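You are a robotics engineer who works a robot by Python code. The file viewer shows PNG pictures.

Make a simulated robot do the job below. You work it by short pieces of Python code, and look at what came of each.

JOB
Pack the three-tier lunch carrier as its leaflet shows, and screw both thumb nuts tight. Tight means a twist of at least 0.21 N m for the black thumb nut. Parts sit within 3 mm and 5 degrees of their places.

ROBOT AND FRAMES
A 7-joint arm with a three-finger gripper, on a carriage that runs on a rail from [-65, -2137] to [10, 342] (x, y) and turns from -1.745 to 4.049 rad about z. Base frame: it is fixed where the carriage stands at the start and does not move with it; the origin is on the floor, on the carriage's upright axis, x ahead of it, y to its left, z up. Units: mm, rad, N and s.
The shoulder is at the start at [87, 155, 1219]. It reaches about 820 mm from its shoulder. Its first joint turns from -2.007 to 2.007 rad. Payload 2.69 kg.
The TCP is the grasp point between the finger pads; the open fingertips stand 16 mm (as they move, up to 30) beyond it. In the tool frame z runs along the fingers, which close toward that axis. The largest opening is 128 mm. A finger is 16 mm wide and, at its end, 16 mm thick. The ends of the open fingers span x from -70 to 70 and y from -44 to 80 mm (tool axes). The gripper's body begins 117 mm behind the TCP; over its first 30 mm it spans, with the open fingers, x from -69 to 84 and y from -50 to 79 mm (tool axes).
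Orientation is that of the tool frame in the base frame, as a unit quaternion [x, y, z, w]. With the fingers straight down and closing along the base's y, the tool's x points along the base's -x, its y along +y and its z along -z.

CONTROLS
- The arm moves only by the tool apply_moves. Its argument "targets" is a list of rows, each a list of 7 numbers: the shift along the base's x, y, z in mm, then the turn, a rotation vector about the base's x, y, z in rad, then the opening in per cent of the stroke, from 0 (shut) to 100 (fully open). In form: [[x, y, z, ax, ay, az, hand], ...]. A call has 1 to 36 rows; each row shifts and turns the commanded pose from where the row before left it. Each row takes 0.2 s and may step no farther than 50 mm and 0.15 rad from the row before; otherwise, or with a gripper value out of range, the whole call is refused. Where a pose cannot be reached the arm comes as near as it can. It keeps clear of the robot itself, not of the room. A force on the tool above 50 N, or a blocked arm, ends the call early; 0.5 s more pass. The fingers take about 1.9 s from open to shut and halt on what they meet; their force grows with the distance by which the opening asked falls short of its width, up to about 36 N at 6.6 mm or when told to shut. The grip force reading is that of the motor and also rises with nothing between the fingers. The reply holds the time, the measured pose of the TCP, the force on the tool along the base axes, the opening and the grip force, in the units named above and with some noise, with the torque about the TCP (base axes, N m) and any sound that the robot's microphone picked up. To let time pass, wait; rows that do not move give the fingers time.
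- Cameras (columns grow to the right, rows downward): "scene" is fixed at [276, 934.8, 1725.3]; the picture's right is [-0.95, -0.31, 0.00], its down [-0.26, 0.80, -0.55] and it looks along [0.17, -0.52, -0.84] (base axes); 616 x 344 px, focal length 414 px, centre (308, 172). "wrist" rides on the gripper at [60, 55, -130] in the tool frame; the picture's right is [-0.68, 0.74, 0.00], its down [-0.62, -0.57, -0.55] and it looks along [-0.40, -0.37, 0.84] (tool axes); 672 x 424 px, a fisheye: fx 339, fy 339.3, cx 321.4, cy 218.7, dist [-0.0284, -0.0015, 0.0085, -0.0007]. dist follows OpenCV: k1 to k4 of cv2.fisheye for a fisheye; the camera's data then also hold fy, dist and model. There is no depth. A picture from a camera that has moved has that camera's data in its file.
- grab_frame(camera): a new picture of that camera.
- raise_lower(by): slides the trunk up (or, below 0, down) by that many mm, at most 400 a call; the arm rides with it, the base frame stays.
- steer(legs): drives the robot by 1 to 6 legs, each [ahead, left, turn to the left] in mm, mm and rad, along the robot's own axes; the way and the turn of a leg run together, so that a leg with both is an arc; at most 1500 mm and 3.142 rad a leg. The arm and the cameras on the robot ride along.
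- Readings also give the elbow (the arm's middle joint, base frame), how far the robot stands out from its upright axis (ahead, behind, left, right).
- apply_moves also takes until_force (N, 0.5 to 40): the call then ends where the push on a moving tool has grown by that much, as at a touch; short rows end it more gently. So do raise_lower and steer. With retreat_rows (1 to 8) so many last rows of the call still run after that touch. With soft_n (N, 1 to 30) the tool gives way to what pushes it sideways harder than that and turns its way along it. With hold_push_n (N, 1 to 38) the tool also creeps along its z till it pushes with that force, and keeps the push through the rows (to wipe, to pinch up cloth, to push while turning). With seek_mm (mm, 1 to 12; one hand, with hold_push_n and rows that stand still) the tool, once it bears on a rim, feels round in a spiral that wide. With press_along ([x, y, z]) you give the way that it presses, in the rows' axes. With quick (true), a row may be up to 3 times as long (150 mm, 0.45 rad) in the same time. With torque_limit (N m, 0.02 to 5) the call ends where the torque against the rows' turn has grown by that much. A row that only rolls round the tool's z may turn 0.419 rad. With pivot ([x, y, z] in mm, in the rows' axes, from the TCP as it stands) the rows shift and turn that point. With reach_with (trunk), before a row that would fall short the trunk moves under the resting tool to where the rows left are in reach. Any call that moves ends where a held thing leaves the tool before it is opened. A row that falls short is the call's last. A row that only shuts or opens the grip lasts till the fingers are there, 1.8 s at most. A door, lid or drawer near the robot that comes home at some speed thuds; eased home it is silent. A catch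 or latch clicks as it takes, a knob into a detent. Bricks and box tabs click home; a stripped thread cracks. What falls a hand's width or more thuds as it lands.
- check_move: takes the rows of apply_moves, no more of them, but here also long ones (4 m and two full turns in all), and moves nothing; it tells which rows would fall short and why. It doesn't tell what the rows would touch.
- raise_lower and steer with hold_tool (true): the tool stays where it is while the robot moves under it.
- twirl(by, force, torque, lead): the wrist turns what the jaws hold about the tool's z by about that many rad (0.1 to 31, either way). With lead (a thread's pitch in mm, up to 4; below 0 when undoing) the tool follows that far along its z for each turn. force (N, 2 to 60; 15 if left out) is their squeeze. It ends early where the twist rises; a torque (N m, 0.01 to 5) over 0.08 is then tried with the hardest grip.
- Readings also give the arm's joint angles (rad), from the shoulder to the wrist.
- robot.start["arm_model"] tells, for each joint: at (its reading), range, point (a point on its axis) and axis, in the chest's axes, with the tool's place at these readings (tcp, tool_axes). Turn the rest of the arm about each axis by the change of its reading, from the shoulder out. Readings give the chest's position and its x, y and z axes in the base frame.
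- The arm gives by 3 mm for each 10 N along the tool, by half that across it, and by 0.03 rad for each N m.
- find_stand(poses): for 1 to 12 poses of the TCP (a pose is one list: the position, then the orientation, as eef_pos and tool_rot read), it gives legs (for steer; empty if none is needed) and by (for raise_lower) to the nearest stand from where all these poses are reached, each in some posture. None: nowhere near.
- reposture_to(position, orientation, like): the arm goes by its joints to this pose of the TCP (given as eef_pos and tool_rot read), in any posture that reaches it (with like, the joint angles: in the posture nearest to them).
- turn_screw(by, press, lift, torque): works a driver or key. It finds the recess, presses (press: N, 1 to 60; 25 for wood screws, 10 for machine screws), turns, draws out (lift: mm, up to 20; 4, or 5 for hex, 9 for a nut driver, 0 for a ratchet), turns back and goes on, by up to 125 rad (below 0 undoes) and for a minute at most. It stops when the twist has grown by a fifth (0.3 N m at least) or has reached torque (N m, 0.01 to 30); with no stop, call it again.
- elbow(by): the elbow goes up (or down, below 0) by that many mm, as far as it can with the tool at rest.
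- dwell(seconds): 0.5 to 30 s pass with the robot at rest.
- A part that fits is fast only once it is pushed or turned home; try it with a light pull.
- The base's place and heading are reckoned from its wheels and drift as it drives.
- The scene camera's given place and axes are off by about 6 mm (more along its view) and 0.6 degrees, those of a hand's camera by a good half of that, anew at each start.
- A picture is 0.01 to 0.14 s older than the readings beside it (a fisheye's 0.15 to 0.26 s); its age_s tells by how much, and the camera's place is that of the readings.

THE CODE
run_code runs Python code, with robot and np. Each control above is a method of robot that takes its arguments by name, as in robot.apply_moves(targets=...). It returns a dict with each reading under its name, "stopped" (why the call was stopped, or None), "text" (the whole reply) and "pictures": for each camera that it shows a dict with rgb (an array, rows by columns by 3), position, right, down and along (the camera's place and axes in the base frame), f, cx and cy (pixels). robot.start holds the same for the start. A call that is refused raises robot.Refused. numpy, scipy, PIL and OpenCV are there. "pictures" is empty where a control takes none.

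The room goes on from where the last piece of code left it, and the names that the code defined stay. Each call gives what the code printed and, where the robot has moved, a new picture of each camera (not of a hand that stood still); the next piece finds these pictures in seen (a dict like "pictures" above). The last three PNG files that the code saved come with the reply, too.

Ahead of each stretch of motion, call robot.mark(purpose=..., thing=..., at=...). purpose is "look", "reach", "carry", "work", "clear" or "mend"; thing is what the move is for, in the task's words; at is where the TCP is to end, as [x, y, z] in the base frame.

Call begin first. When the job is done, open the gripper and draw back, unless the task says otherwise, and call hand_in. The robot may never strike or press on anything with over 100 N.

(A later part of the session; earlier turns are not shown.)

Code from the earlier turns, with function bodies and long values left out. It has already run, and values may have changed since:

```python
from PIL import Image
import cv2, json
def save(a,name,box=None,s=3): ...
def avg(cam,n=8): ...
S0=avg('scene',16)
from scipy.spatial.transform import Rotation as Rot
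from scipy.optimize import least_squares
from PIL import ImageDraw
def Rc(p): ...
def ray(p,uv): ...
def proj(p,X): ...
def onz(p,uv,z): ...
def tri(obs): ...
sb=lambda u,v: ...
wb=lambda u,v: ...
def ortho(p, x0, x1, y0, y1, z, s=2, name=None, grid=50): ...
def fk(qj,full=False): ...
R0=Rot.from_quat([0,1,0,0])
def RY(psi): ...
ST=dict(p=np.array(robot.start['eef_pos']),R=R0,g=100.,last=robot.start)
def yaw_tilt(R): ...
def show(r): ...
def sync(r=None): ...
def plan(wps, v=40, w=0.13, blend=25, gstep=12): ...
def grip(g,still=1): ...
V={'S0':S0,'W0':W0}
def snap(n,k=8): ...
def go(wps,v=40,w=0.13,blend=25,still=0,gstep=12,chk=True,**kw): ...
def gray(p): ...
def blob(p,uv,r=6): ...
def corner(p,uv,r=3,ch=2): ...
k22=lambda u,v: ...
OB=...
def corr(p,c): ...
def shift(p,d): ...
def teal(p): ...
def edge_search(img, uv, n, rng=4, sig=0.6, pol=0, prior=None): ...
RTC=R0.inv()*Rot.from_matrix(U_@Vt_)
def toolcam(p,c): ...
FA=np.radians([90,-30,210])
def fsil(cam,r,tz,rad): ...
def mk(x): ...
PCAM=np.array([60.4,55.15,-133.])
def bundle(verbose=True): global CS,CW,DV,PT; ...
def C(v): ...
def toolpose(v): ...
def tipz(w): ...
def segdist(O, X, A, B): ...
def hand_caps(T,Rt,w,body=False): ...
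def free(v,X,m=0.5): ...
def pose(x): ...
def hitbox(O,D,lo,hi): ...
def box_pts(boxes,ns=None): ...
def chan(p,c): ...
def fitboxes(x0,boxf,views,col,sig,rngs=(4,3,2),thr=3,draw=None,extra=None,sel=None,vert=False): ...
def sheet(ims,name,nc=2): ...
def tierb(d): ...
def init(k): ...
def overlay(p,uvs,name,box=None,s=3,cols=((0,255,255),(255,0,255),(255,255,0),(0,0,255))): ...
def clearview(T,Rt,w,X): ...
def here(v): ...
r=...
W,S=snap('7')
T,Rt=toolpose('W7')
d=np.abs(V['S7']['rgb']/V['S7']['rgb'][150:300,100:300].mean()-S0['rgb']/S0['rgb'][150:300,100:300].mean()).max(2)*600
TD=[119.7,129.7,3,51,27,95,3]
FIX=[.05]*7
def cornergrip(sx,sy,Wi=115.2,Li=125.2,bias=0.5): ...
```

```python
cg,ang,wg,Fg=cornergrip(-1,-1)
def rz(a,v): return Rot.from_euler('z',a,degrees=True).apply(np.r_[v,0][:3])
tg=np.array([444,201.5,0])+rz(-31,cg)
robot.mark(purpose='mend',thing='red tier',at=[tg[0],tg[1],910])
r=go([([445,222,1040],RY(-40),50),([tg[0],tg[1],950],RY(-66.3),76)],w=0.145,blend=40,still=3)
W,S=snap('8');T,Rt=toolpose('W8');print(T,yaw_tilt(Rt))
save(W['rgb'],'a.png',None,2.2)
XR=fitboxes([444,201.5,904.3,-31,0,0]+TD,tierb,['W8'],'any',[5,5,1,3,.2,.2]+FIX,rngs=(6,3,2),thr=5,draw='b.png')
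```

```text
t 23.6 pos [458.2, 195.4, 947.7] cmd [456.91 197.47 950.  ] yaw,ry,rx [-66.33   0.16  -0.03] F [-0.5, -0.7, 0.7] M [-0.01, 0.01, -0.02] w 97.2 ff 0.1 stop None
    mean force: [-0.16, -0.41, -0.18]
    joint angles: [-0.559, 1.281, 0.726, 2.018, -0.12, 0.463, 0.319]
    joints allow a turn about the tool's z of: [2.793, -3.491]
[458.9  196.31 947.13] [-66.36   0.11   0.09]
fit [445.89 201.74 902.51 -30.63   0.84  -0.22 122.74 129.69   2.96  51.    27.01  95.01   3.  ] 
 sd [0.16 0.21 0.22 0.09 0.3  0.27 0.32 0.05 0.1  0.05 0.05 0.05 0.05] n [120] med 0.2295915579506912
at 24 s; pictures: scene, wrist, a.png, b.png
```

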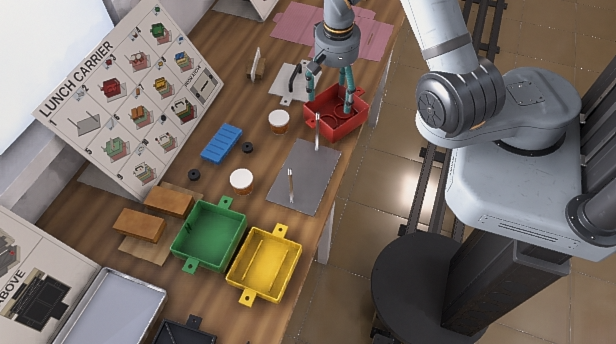

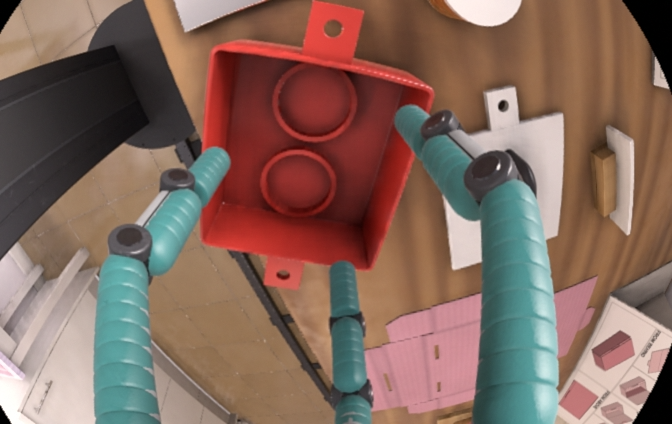

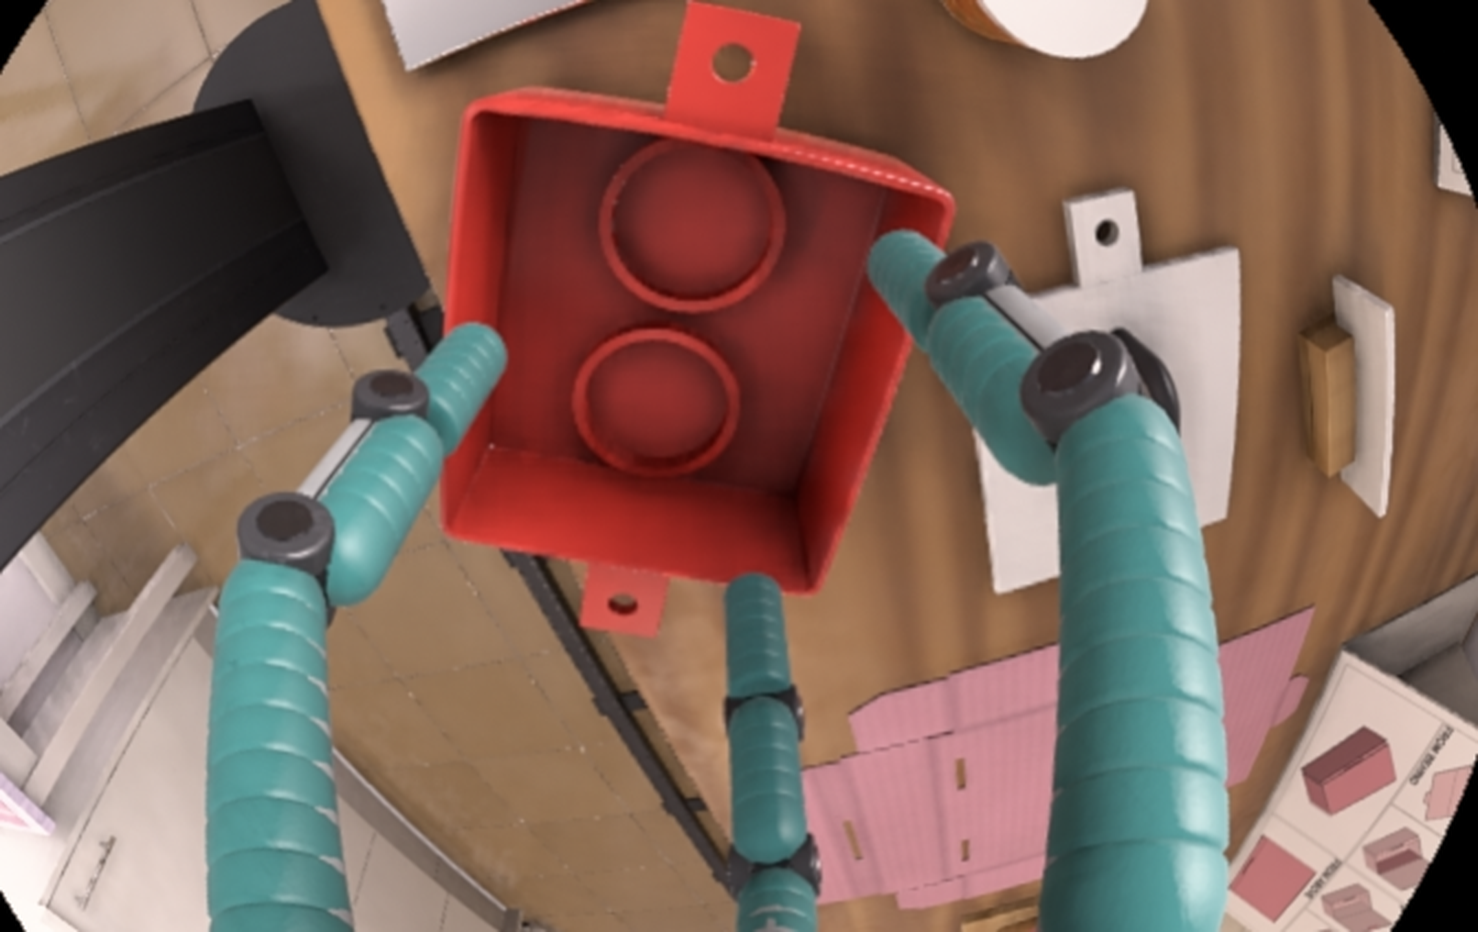

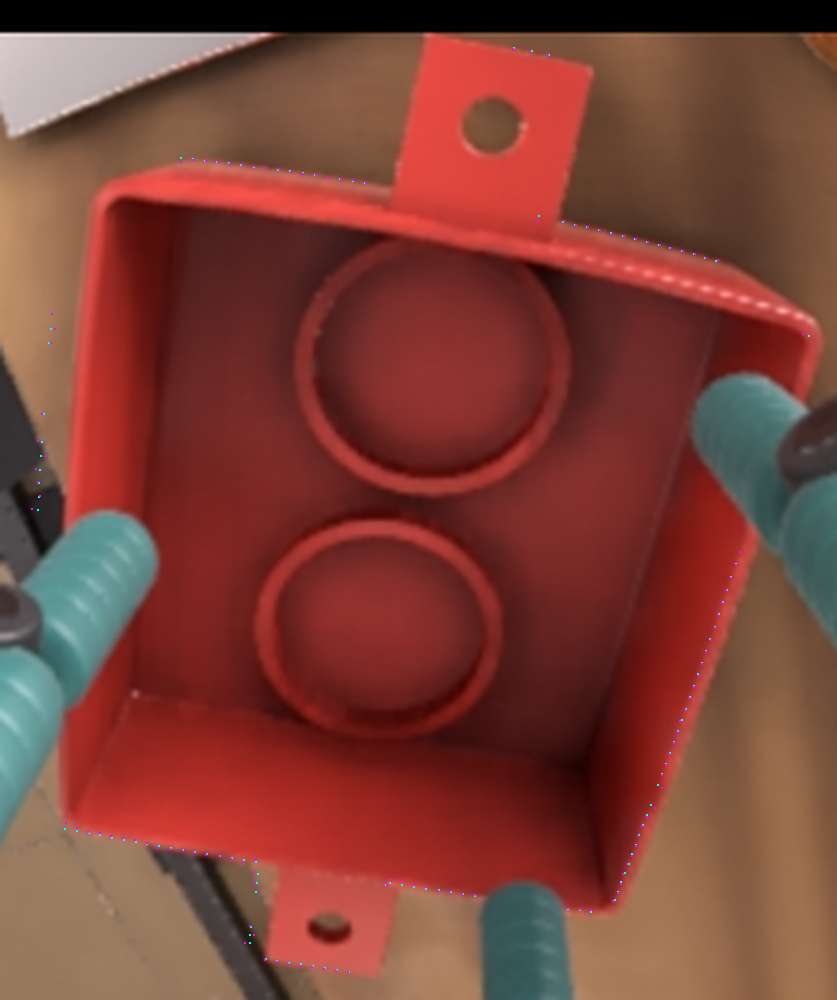

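```python
for k,uv in {'lid+':(1106,232),'pl_near-':(407,69),'pkB':(1316,604)}.items():print(k,onz(C('W8'),k22(*uv),PT[k][2]),PT[k])
def fitcircle(v,c,r,rngs=(3,2),col='any',fixr=False,mask=None,pol=0,thr=3):
    cam=C(v);x=np.array([c[0],c[1],r],float);a=np.linspace(0,2*np.pi,48,endpoint=False);e=np.c_[np.cos(a),np.sin(a),0*a]
    for rng in rngs:
        X=np.r_[x[:2],c[2]]+x[2]*e;uv=proj(cam,X);d=np.roll(uv,-1,0)-np.roll(uv,1,0);n=np.c_[d[:,1],-d[:,0]];n/=np.linalg.norm(n,axis=1)[:,None];n*=np.sign((n*(uv-uv.mean(0))).sum(1))[:,None]
        o,s=edge_search(chan(cam,col),uv,n,rng,pol=pol,prior=rng);ok=(s>thr)&free(v,X)
        if mask is not None: ok&=mask(e)
        m=uv+o[:,None]*n
        s=least_squares(lambda x:np.r_[((proj(cam,np.r_[x[:2],c[2]]+x[2]*e)-m)*n).sum(1)[ok],(x[2]-r)*np.ones(30)*(3 if fixr else 0.001)],x,loss='soft_l1',f_scale=.3);x=s.x
    return np.r_[x[:2],c[2]],x[2]
def ortho_l(v,x,xr,yr,z,s=6,name=None,marks=(),grid=10):
    # top view in the frame of pose x; up = +x, left = +y
    t,R=pose(x);cam=C(v);xs=np.arange(xr[1],xr[0],-1/s);ys=np.arange(yr[1],yr[0],-1/s);Y,X=np.meshgrid(ys,xs)
    uv=proj(cam,t+np.stack([X,Y,np.full_like(X,z)],-1)@R.as_matrix().T).astype(np.float32)
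    I=Image.fromarray(np.clip(cv2.remap(np.asarray(cam['rgb'],np.float32),uv[...,0],uv[...,1],cv2.INTER_CUBIC),0,255).astype(np.uint8));d=ImageDraw.Draw(I)
    f=lambda a,b:((yr[1]-b)*s,(xr[1]-a)*s)
    if grid:
      for a in np.arange(np.ceil(xr[0]/grid)*grid,xr[1],grid):
        d.text((2,f(a,0)[1]-5),'%d'%a,fill=(0,255,255))
        for b in np.arange(np.ceil(yr[0]/grid)*grid,yr[1],grid):
            u,w=f(a,b);d.line([u-2,w,u+2,w],fill=(0,255,255));d.line([u,w-2,u,w+2],fill=(0,255,255));d.text((u-8,2),'%d'%b,fill=(0,255,255))
    for a,b,rr in marks:
        u,w=f(a,b);d.ellipse([u-rr*s,w-rr*s,u+rr*s,w+rr*s],outline=(0,80,255))
    if name:I.save(name)
    return I
def holes(v,uvp,uvm,z,D=163.7,r=4.8):
    a,ra=fitcircle(v,onz(C(v),uvp,z),r);b,rb=fitcircle(v,onz(C(v),uvm,z),r);d=np.linalg.norm(a-b);O=C(v)['position']
    a,b=O+(a-O)*D/d,O+(b-O)*D/d;x=np.array([*((a+b)/2),np.degrees(np.arctan2(-(a-b)[0],(a-b)[1])),0,0]);print('holes',x,'d',d,'r',ra,rb);return x
x=holes('W8',k22(733,62),k22(623,603),904.3)
ortho_l('W8',x,(-75,75),(-105,105),3,7,'a.png');ortho_l('W8',x,(-75,75),(-105,105),-43,7,'b.png');
XR=fitboxes([*x]+TD,tierb,['W8'],'any',[5,5,1,3,.2,.2]+[2,2,1,.1,1,1,.1],rngs=(3,2),thr=5)
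```

```text
lid+ [596.47 187.38 856.87] [593.49 185.88 856.87]
pl_near- [401.7  306.22 859.32] [398.07 305.16 859.32]
pkB [743.94 -61.57 851.44] [741.22 -67.49 851.44]
holes [448.72 199.91 903.5  -30.57   0.     0.  ] d 162.9569715172244 r 4.534418029477615 4.5839753039755475
fit [448.71 199.57 903.51 -30.64   0.07   0.48 119.82 129.62   2.31  51.    26.02  95.08   3.  ] 
 sd [0.19 0.37 0.8  0.03 0.16 0.21 0.6  0.65 0.31 0.1  0.16 0.46 0.1 ] n [167] med 0.17572517504753757
at 24 s; pictures: a.png, b.png
```

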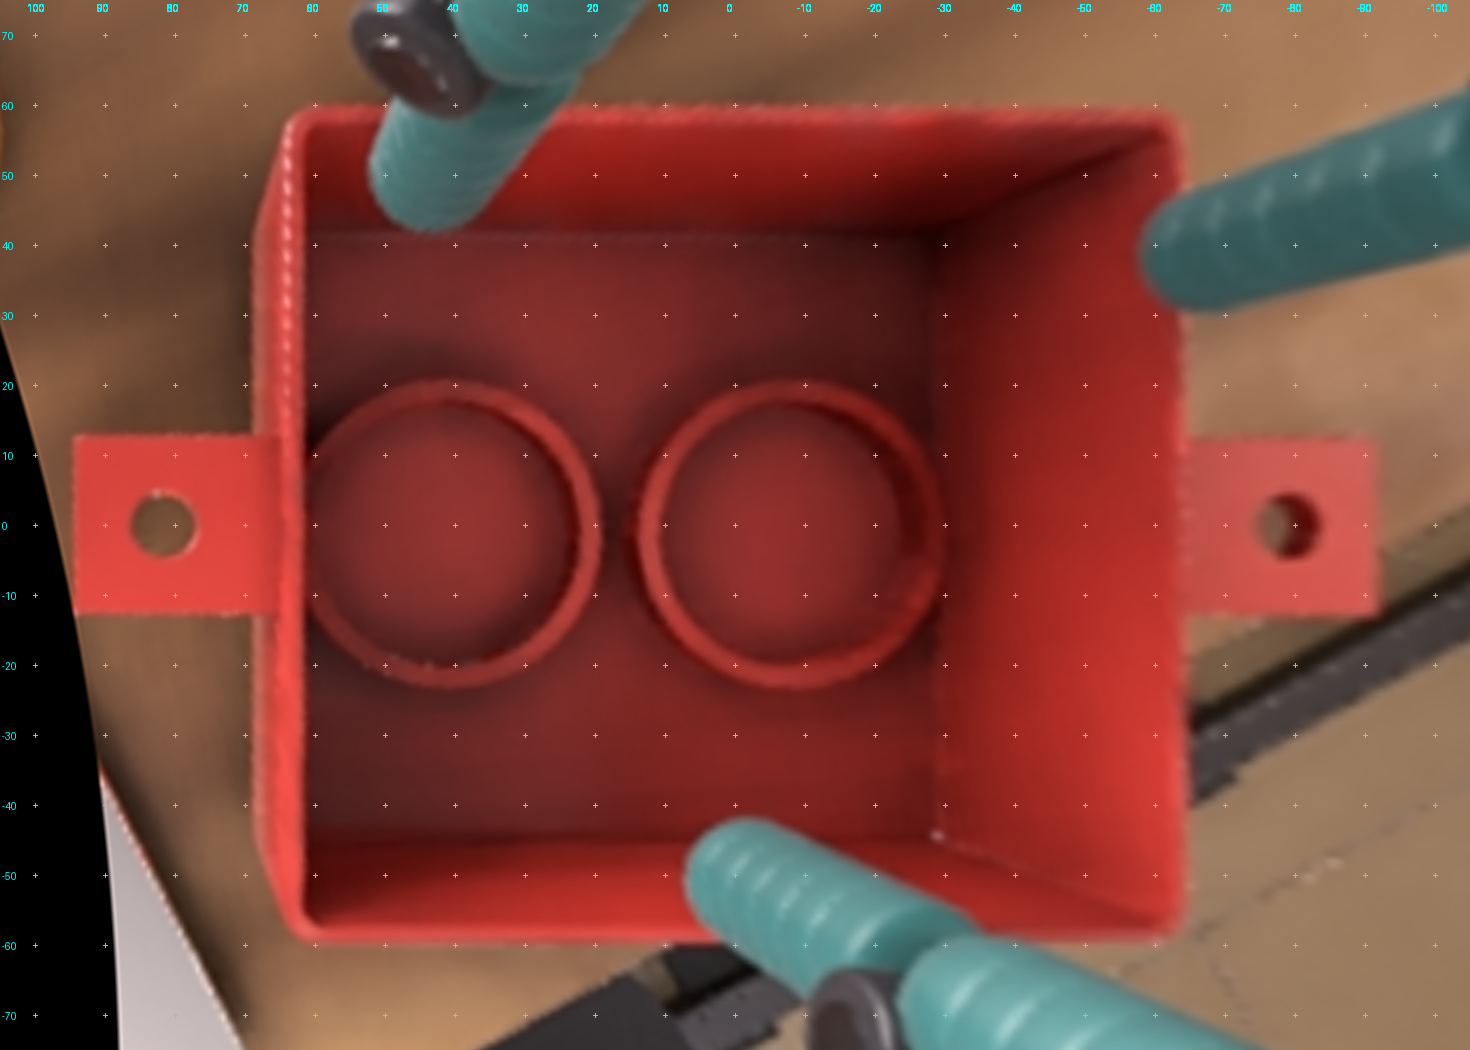

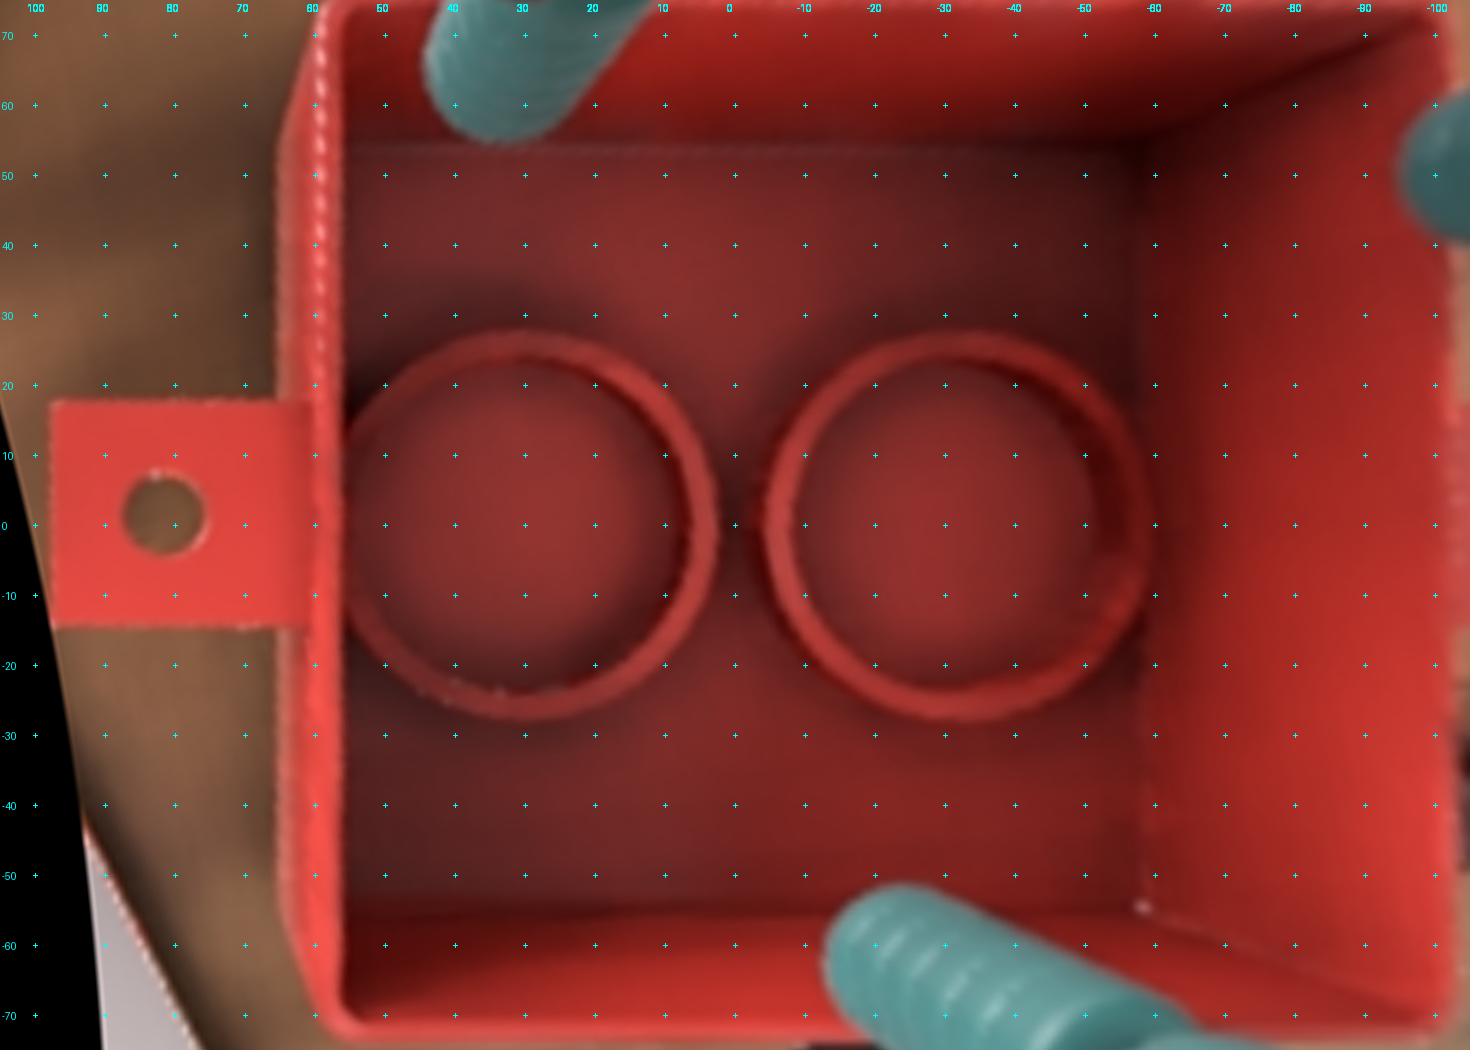

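```python
PTC=np.array([60,55,-130.]);CT=RTC.inv().apply(PCAM-PTC)
for k,uv in {'lid+':(1106,232),'pl_near-':(407,69),'pkB':(1316,604)}.items(): OB.append(['W8',k,k22(*uv)])
for k,uv in {'pl_near+':(1062,174),'pl_far+':(1067,392),'pl_near-':(668,234),'rod+b':(1039,293),'rod+t':(1175,423),'lid-':(367,626),'year-':(1185,273),'year+':(1375,259),'gear-':(1157,507),'gear+':(1341,456),'nut1':(881,579),'nut2':(1055,635),'cup2':(1065,522),'pkA':(144,403),'pkB':(379,753)}.items():
    uv=k22(*uv)
    if k[:2]=='pl': uv=corner(V['W7'],uv)
    OB.append(['W7',k,uv])
def bundle(verbose=True):
    global CW,CS,PT,DV
    nm=sorted({o[1] for o in OB});vs=sorted({o[0] for o in OB if o[0][0]=='W'})
    X0=np.array([tri([(V[o[0]],o[2]) for o in OB if o[1]==k])[0] for k in nm])
    def un(x): return x[:6],x[6:12],x[12:15],dict(zip(vs,x[15:15+6*len(vs)].reshape(-1,6))),dict(zip(nm,x[15+6*len(vs):].reshape(-1,3)))
    def f(x):
        cw,cs,dr,dv,X=un(x);cam={'S0':corr(S0,cs)}
        for v in vs:
            cam[v]=corr(corr(V[v],cw),dv[v])
            if v in('W0','W1'):cam[v]=shift(cam[v],dr)
        r=[(proj(cam[v],X[k])-uv)/(0.8 if k[:3] in('rod','cup','pkA','pkB') else 0.35) for v,k,uv in OB]
        r+=[(cw-np.r_[CT,0,0,0])/[.05,.05,.05,.4,.4,.4],cs/[6,6,15,.6,.6,.6],dr/[1,1,.2]]+[dv[v]/[.6,.6,.6,.1,.1,.1] for v in vs]
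        z=np.array([X[k][2] for k in('pl_near-','pl_near+','pl_far-','pl_far+','rod-b','rod+b')]);r.append((z-z.mean())/.2)
        r.append(np.array([X[a+'+'][2]-X[a+'-'][2] for a in('year','gear','rear','lid')]+[X['pkA'][2]-X['pkB'][2]])/.2)
        r+=[(X['rod'+s+'t']-X['rod'+s+'b'])[:2]/.3 for s in '+-'];r.append([(X['rod+t'][2]-X['rod-t'][2])/.2])
        d=np.array([np.linalg.norm(X[a+'+']-X[a+'-']) for a in('year','gear','rear','lid')]+[np.linalg.norm(X['rod+t']-X['rod-t'])]);r.append((d-d.mean())/.2)
        return np.concatenate(r)
    s=least_squares(f,np.r_[np.zeros(15+6*len(vs)),X0.ravel()],loss='soft_l1',max_nfev=40)
    CW,CS,dr,DV,PT=un(s.x);sd=np.sqrt(np.diag(np.linalg.inv(s.jac.T@s.jac)))
    print('CW',CW,sd[:6],'CS',CS,'drift',dr,'rms',np.sqrt(np.mean(s.fun**2)));print(DV)
    if verbose:
        for k,e in un(sd)[4].items():print(k,PT[k],e)
bundle();print('D',np.linalg.norm(PT['rod+t']-PT['rod-t']))
RTC2=RTC*Rot.from_rotvec(np.radians(CW[3:]))
def toolpose(v):
    p=C(v);Rt=Rot.from_matrix(Rc(p))*RTC2.inv();return p['position']-Rt.apply(PCAM),Rt
for v in V:
    if v[0]=='W':print(v,toolpose(v)[0]-V[v]['tcp'],yaw_tilt(toolpose(v)[1]),yaw_tilt(V[v]['Rt']))
x=holes('W8',k22(733,62),k22(623,603),904.3)
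```

```text
CW [-0.16  1.32 -2.72  0.22  0.11 -0.03] [0.05 0.05 0.05 0.1  0.09 0.16] CS [-4.8  -3.67 15.47  0.24 -0.15 -0.45] drift [ 0.44 -0.07  0.04] rms 0.7650408031697115
{'W0': array([ 0.08,  0.08,  0.1 ,  0.02, -0.  , -0.02]), 'W2': array([ 0.67, -0.34, -0.3 ,  0.06,  0.  ,  0.01]), 'W3': array([ 0.02, -0.22,  0.13,  0.02,  0.07, -0.02]), 'W4': array([0.3 , 0.26, 1.11, 0.12, 0.04, 0.  ]), 'W5': array([-0.4 , -0.04, -0.03, -0.01, -0.06,  0.09]), 'W7': array([-0.16,  0.12, -0.11, -0.27, -0.01, -0.21]), 'W8': array([-0.19,  0.54, -0.14, -0.05, -0.02,  0.05])}
cup1 [578.58 278.04 892.83] [1.87 1.16 2.08]
cup2 [596.32 480.45 893.5 ] [1.61 1.18 1.54]
gear+ [612.25 710.4  889.93] [1.75 1.4  1.08]
gear- [607.35 546.19 889.92] [1.34 1.1  1.07]
lid+ [595.5  185.37 855.66] [0.98 0.88 1.18]
lid- [595.01  21.03 855.64] [1.15 1.1  1.18]
nut1 [631.48 371.68 867.83] [1.16 1.01 1.11]
nut2 [722.45 490.19 867.91] [1.56 1.3  1.29]
pkA [384.86 -64.63 847.84] [1.28 3.27 2.82]
pkB [747.2  -70.36 847.85] [3.5  3.31 2.81]
pl_far+ [534.03 496.5  857.97] [1.15 0.96 0.86]
pl_far- [521.37 297.83 858.09] [0.83 0.72 0.87]
pl_near+ [410.14 502.99 857.94] [0.98 0.79 0.85]
pl_near- [399.48 304.6  857.91] [0.59 0.53 0.83]
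rear+ [458.31 244.62 903.16] [0.69 0.58 0.89]
rear- [453.04  80.39 903.17] [1.12 0.79 0.91]
rod+b [471.69 482.75 858.01] [1.02 0.83 0.87]
rod+t [471.75 482.68 996.15] [1.01 0.81 0.67]
rod-b [462.81 318.72 858.03] [0.71 0.68 0.87]
rod-t [462.83 318.63 996.15] [0.7  0.63 0.66]
year+ [477.51 730.51 876.09] [1.63 1.28 1.01]
year- [467.28 566.52 876.05] [1.19 0.93 1.  ]
D 164.294656863411
W0 [ 0.61 -1.4  -0.67] [0.01 0.02 0.01] [ 0.11  0.   -0.  ]
W1 [ 1.08 -2.27 -1.44] [26.12  0.    0.08] [26.13  0.03  0.11]
W2 [ 1.11 -1.24 -1.67] [25.9   0.11 -0.02] [25.88  0.   -0.  ]
W3 [ 0.8  -1.82 -1.65] [26.1   0.21  0.36] [26.13  0.05  0.22]
W4 [-0.08 -1.63 -2.07] [26.15  0.33 -0.16] [26.13  0.2  -0.16]
W5 [ 0.57 -1.67 -1.45] [27.75  0.04 -0.02] [27.88  0.14  0.08]
W6 [ 0.92 -2.3  -1.32] [27.83  0.01  0.01] [28.02  0.03  0.11]
W7 [-0.11 -0.96 -1.76] [27.37 -0.22  0.07] [27.29  0.03  0.11]
W8 [-0.79 -0.5  -0.68] [-66.42   0.12   0.04] [-66.33   0.16  -0.03]
holes [447.21 198.23 903.67 -30.48   0.     0.  ] d 163.11865558598603 r 4.529710765877088 4.59267569238312
at 24 s; pictures: none, as the robot has not moved
```

```python
TD=[120,130,2.5,50,26,95,5]
x=holes('W8',k22(733,62),k22(623,603),903.3,D=164)
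cg,ang,wg,Fg=cornergrip(-1,-1,114,124);PSI_T=ang-210;print(cg,PSI_T,wg,Fg)
T,Rt=here('W8')
tg=x[:3]+rz(x[3],cg+np.array([.4,-.4]))+[0,0,2.5-19+tipz(110)]
r=go([(tg,RY(x[3]+PSI_T),80)],v=15,still=1)
W,S=snap('9');T,Rt=toolpose('W9');print(T,yaw_tilt(Rt))
def tierfit(v,x,dims=None,tilt=.2,draw=None,rngs=(4,2,2)):
    dims=dims or TD;t,R=pose(x);return fitboxes([*x[:6]]+dims,tierb,[v],'any',[5,5,5,3,tilt,tilt]+FIX,rngs=rngs,thr=5,draw=draw)
def fingers_in(v,x):
    T,Rt=toolpose(v);t,R=pose(x);w=V[v]['w'];r=w/2+8
    F=R.inv().apply(T+Rt.apply(np.c_[r*np.cos(FA),r*np.sin(FA),np.full(3,tipz(w))])-t);print('finger tips in part frame\n',F);return F
x9=tierfit('W9',x,draw='a.png');F=fingers_in('W9',x9)
if np.abs(F[:,0]).max()<48.5 and np.abs(F[:,1]).max()<53.5:
    r=grip(92,3);snap('10');x10=tierfit('W10',x9,draw='b.png');fingers_in('W10',x10)
```

```text
holes [447.15 198.1  903.35 -30.48   0.     0.  ] d 164.04693265104441 r 4.555492170317101 4.618807435016917
[13.05  3.1 ] -35.231291106676366 108.62538843998809 [[ 49.    54.  ]
 [ 39.16 -53.48]
 [-49.     8.78]]
t 25.0 pos [461.4, 195.5, 911.9] cmd [460.11 193.6  908.56] yaw,ry,rx [-65.92   0.1    0.06] F [-0.3, -0.2, 0.7] M [0.01, 0.05, 0.02] w 99.9 ff 0.1 stop None
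    joint angles: [-0.56, 1.278, 0.85, 1.983, -0.096, 0.361, 0.344]
    joints allow a turn about the tool's z of: [2.618, -6.283]
[460.11 193.65 909.91] [-65.91   0.38   0.12]
fit [447.3  197.1  903.51 -30.67   0.02   0.05 119.99 130.     2.49  50.    25.99  95.02   5.  ] 
 sd [0.06 0.09 0.1  0.03 0.11 0.1  0.05 0.05 0.05 0.05 0.05 0.05 0.05] n [147] med 0.19645411623911282
finger tips in part frame
 [[ 46.06  50.84 -17.95]
 [-45.09   8.81 -17.25]
 [ 36.89 -49.11 -17.65]]
t 26.3 pos [461.3, 195.6, 911.7] cmd [460.11 193.6  908.56] yaw,ry,rx [-65.92   0.1    0.06] F [-0.2, -0.4, -0.1] M [-0.01, 0.0, 0.01] w 118.1 ff 0.0 stop None
    mean force: [0.14, -0.08, -0.94]
    joint angles: [-0.56, 1.278, 0.85, 1.983, -0.096, 0.36, 0.344]
    joints allow a turn about the tool's z of: [2.618, -6.283]
fit [447.14 197.18 905.54 -31.04  -0.8    0.85 119.98 130.02   2.51  50.    25.95  96.37   5.  ] 
 sd [0.08 0.11 0.11 0.03 0.13 0.14 0.06 0.06 0.05 0.05 0.08 0.32 0.05] n [172] med 0.2582606880748097
finger tips in part frame
 [[ 50.69  58.34 -17.27]
 [-54.43   9.06 -14.26]
 [ 40.83 -57.36 -15.13]]
at 26 s; pictures: scene, wrist, a.png, b.png
```

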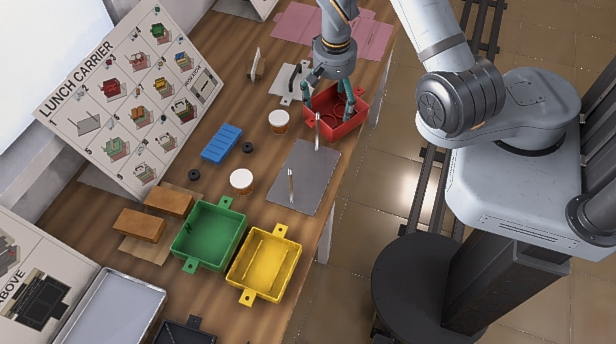

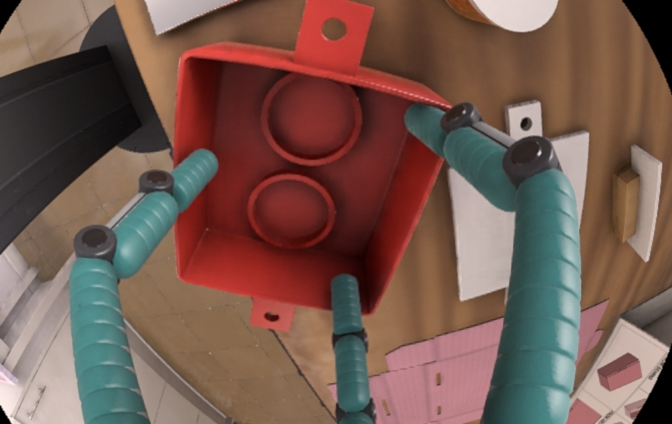

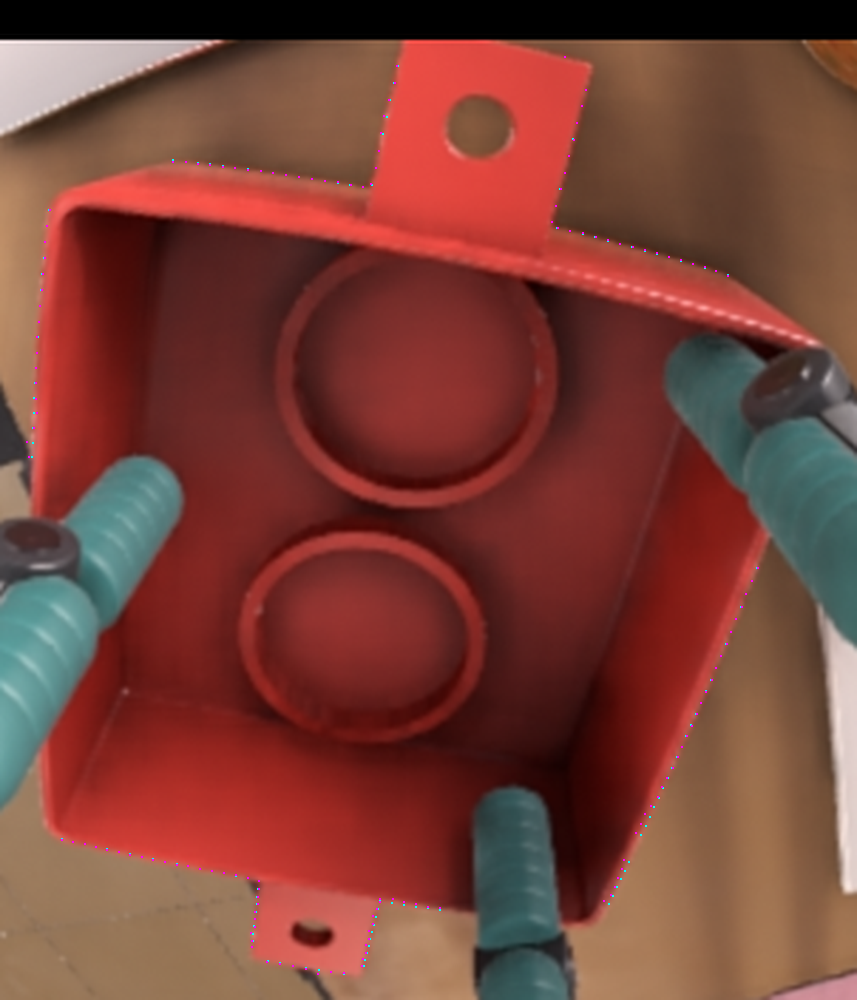

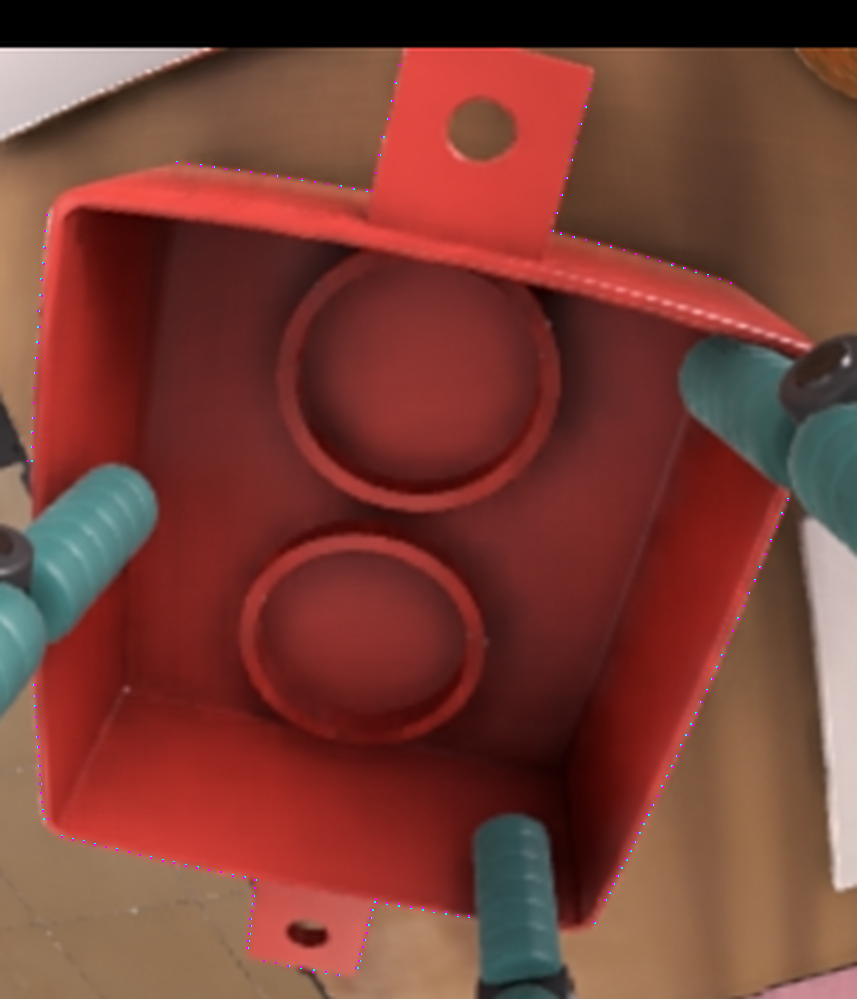

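```python
ims=[]
for v in('W9','W10'):
    cam=dict(V[v]);cam['position']=PCAM;cam['right'],cam['down'],cam['along']=RTC2.as_matrix().T
    w=V[v]['w'];uv,n=fsil(cam,w/2+8,tipz(w),8)
    ims.append(overlay(V[v],[uv],None,(60,70,590,410),2.6))
sheet(ims,'a.png',1)
v='W6';cam=dict(V[v]);cam['position']=PCAM;cam['right'],cam['down'],cam['along']=RTC2.as_matrix().T
w=V[v]['w'];overlay(V[v],[fsil(cam,w/2+8,tipz(w),8)[0]],'b.png',(240,140,400,300),6);
```

```text
at 26 s; pictures: a.png, b.png
```

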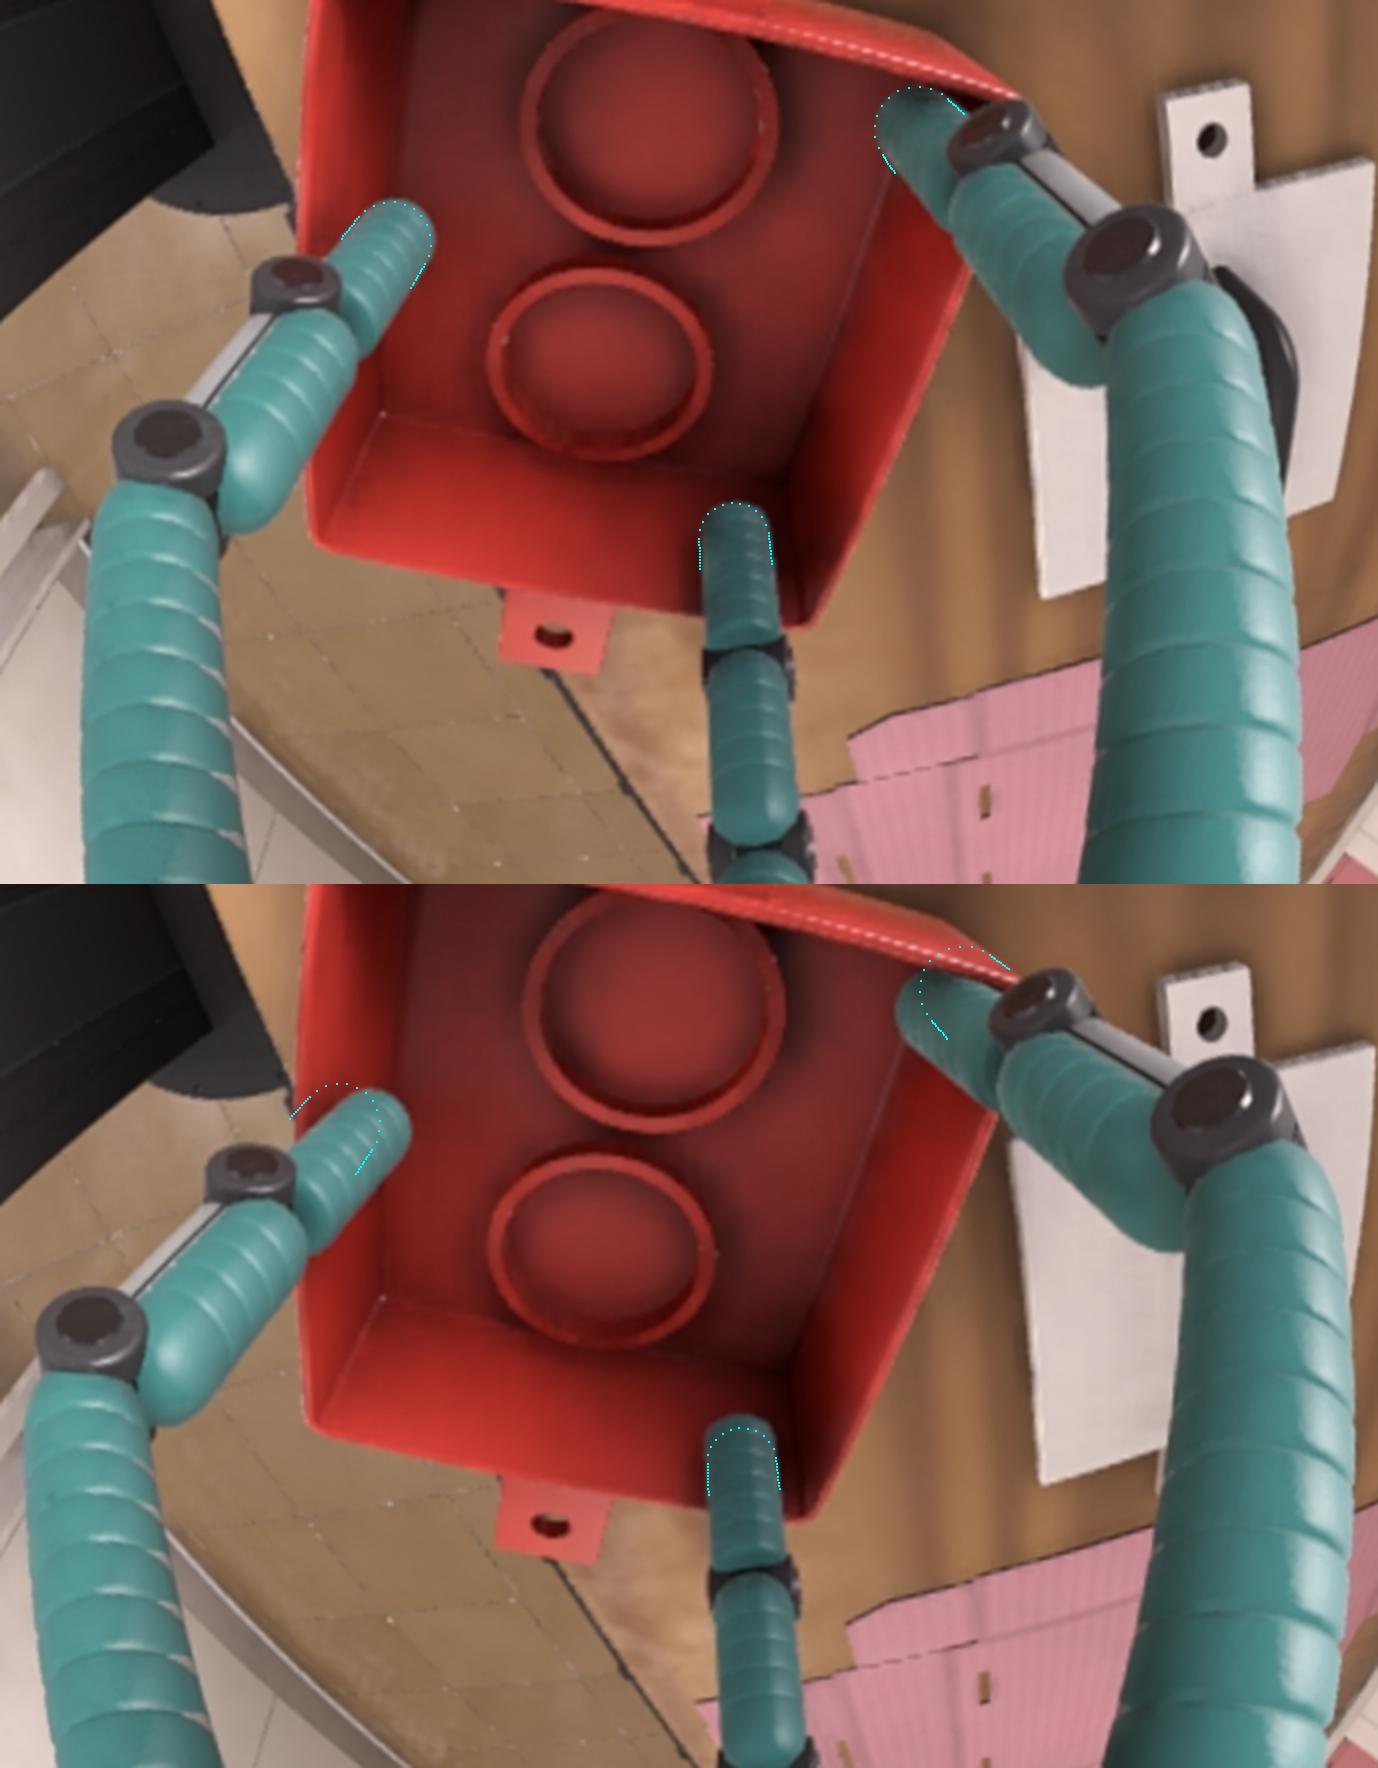

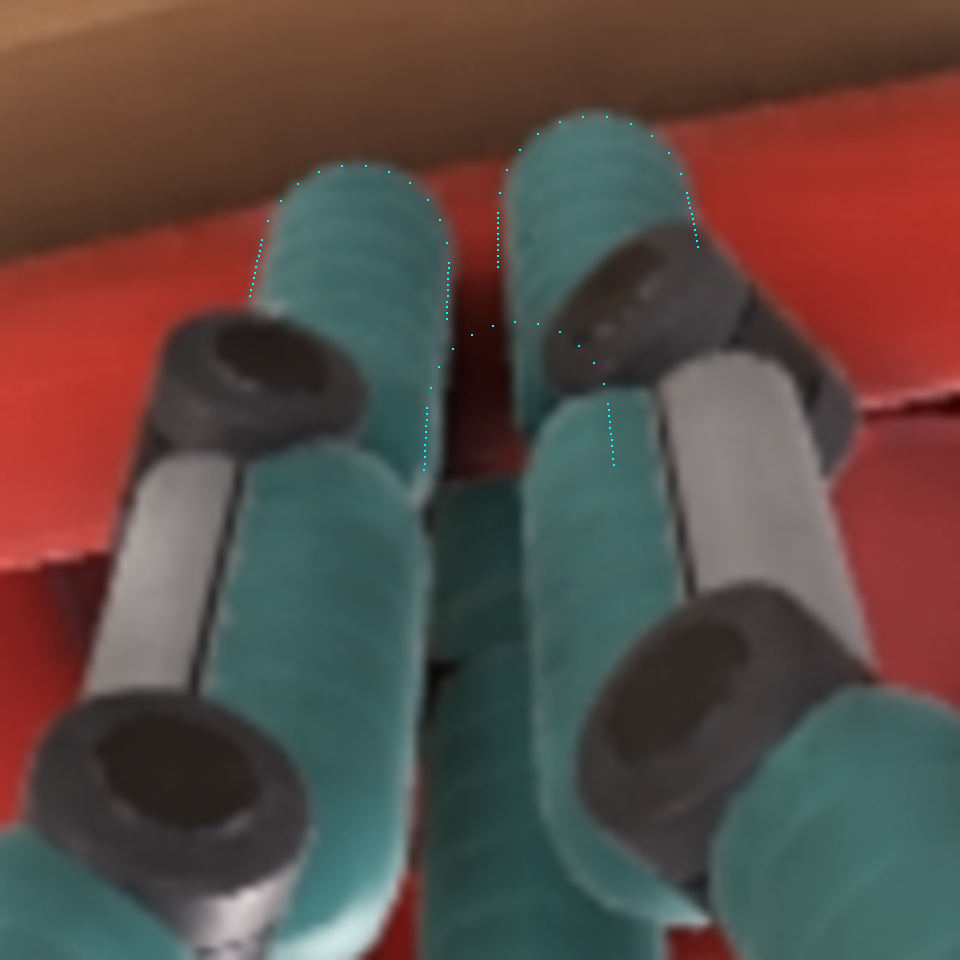

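```python
def rel(v,x):
    T,Rt=toolpose(v);t,R=pose(x);return Rt.inv().apply(t-T),Rt.inv()*R
def predict(v,rl):
    T,Rt=toolpose(v);return np.r_[T+Rt.apply(rl[0]),(Rt*rl[1]).as_euler('ZYX',degrees=True)]
def relprint(rl): print('in hand',rl[0],(R0*rl[1]).as_euler('ZYX',degrees=True))
x10=tierfit('W10',x10,tilt=3);rl=rel('W10',x10);relprint(rl)
robot.mark(purpose='carry',thing='red tier',at=[480,403,915])
r=go([(ST['p']+[0,0,25],None,None)],v=10,still=5)
snap('11');x11=tierfit('W11',predict('W11',rl),tilt=3,draw='a.png');rl=rel('W11',x11);relprint(rl)
```

```text
fit [447.12 197.16 905.55 -31.05  -0.82   0.88 119.98 130.02   2.51  50.    25.95  96.4    5.  ] 
 sd [0.08 0.11 0.11 0.03 0.13 0.13 0.06 0.06 0.05 0.05 0.08 0.32 0.05] n [172] med 0.2553691354624483
in hand [  8.33 -10.24   4.28] [34.87 -1.21  0.99]
t 28.4 pos [458.6, 194.7, 934.3] cmd [460.11 193.6  933.56] yaw,ry,rx [-65.92   0.06  -0.1 ] F [0.0, 0.8, -1.9] M [-0.01, -0.01, 0.01] w 118.1 ff 0.0 stop None
    mean force: [-0.1, 0.15, -1.34]
    joint angles: [-0.553, 1.272, 0.771, 2.007, -0.11, 0.421, 0.323]
    joints allow a turn about the tool's z of: [2.793, -3.491]
fit [446.24 198.07 929.38 -31.04  -0.92   0.73 119.97 130.03   2.5   50.    25.98  96.11   5.  ] 
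 sd [0.08 0.12 0.11 0.03 0.11 0.16 0.07 0.07 0.05 0.05 0.05 0.3  0.05] n [171] med 0.22239629725783658
in hand [  8.44 -10.05   4.26] [34.87 -1.06  0.76]
at 28 s; pictures: scene, wrist, a.png
```

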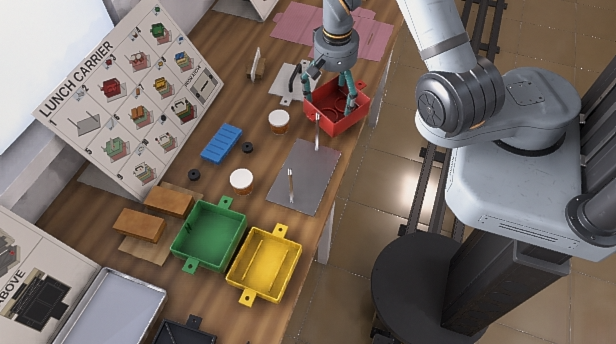

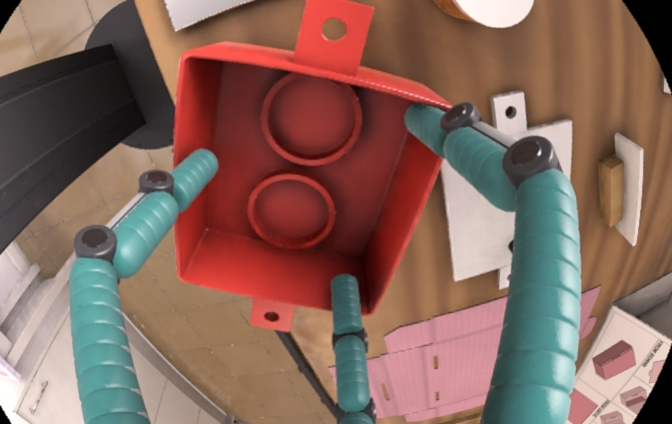

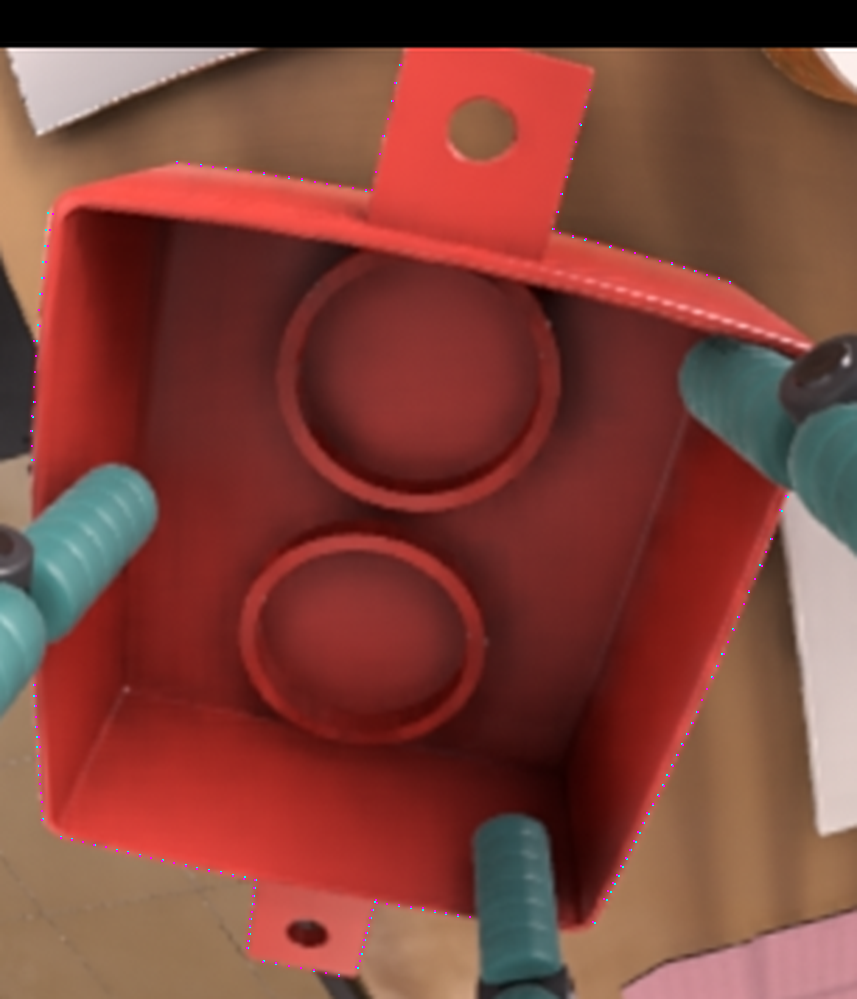

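```python
def tool_for(x,rl):
    t,R=pose(x);Rt=R*rl[1].inv();return t-Rt.apply(rl[0]),Rt
CAR=np.array([467.3,400.9]);CY=-3.1
here('W11')
a=tool_for([447,200,1066,-20,0,0],rl);b=tool_for([*CAR,1066,CY,0,0],rl);c=tool_for([*CAR,1011,CY,0,0],rl)
r=go([(*a,None),(*b,None),(*c,None)],v=19,blend=25,still=2)
W,S=snap('12');x12=tierfit('W12',predict('W12',rl),tilt=3);rl=rel('W12',x12);relprint(rl)
overlay(W,[proj(C('W12'),np.linspace(PT['rod'+s+'b'],PT['rod'+s+'t'],30)) for s in '+-'],'a.png',(160,0,500,360),3.5);save(S['rgb'],'b.png',(250,70,390,230),7)
```

```text
t 33.5 pos [480.5, 404.6, 1015.8] cmd [ 480.22  403.68 1014.98] yaw,ry,rx [-38.06   1.17  -0.93] F [-0.3, 0.7, -2.0] M [0.05, -0.03, 0.0] w 118.1 ff 0.1 stop None
    mean force: [0.33, -0.46, -2.36]
    joint angles: [-0.881, 1.038, 0.492, 2.089, -0.208, 0.67, 0.363]
    joints allow a turn about the tool's z of: [2.793, -3.665]
fit [ 468.82  400.93 1009.62   -3.33   -1.81   -0.45  119.98  130.      2.48   50.     26.01   95.02    5.  ] 
 sd [0.04 0.1  0.1  0.03 0.12 0.11 0.06 0.05 0.05 0.05 0.05 0.06 0.05] n [176] med 0.21890783454793794
in hand [  8.6  -10.01   5.96] [34.71 -2.95  0.55]
at 34 s; pictures: scene, wrist, a.png, b.png
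```

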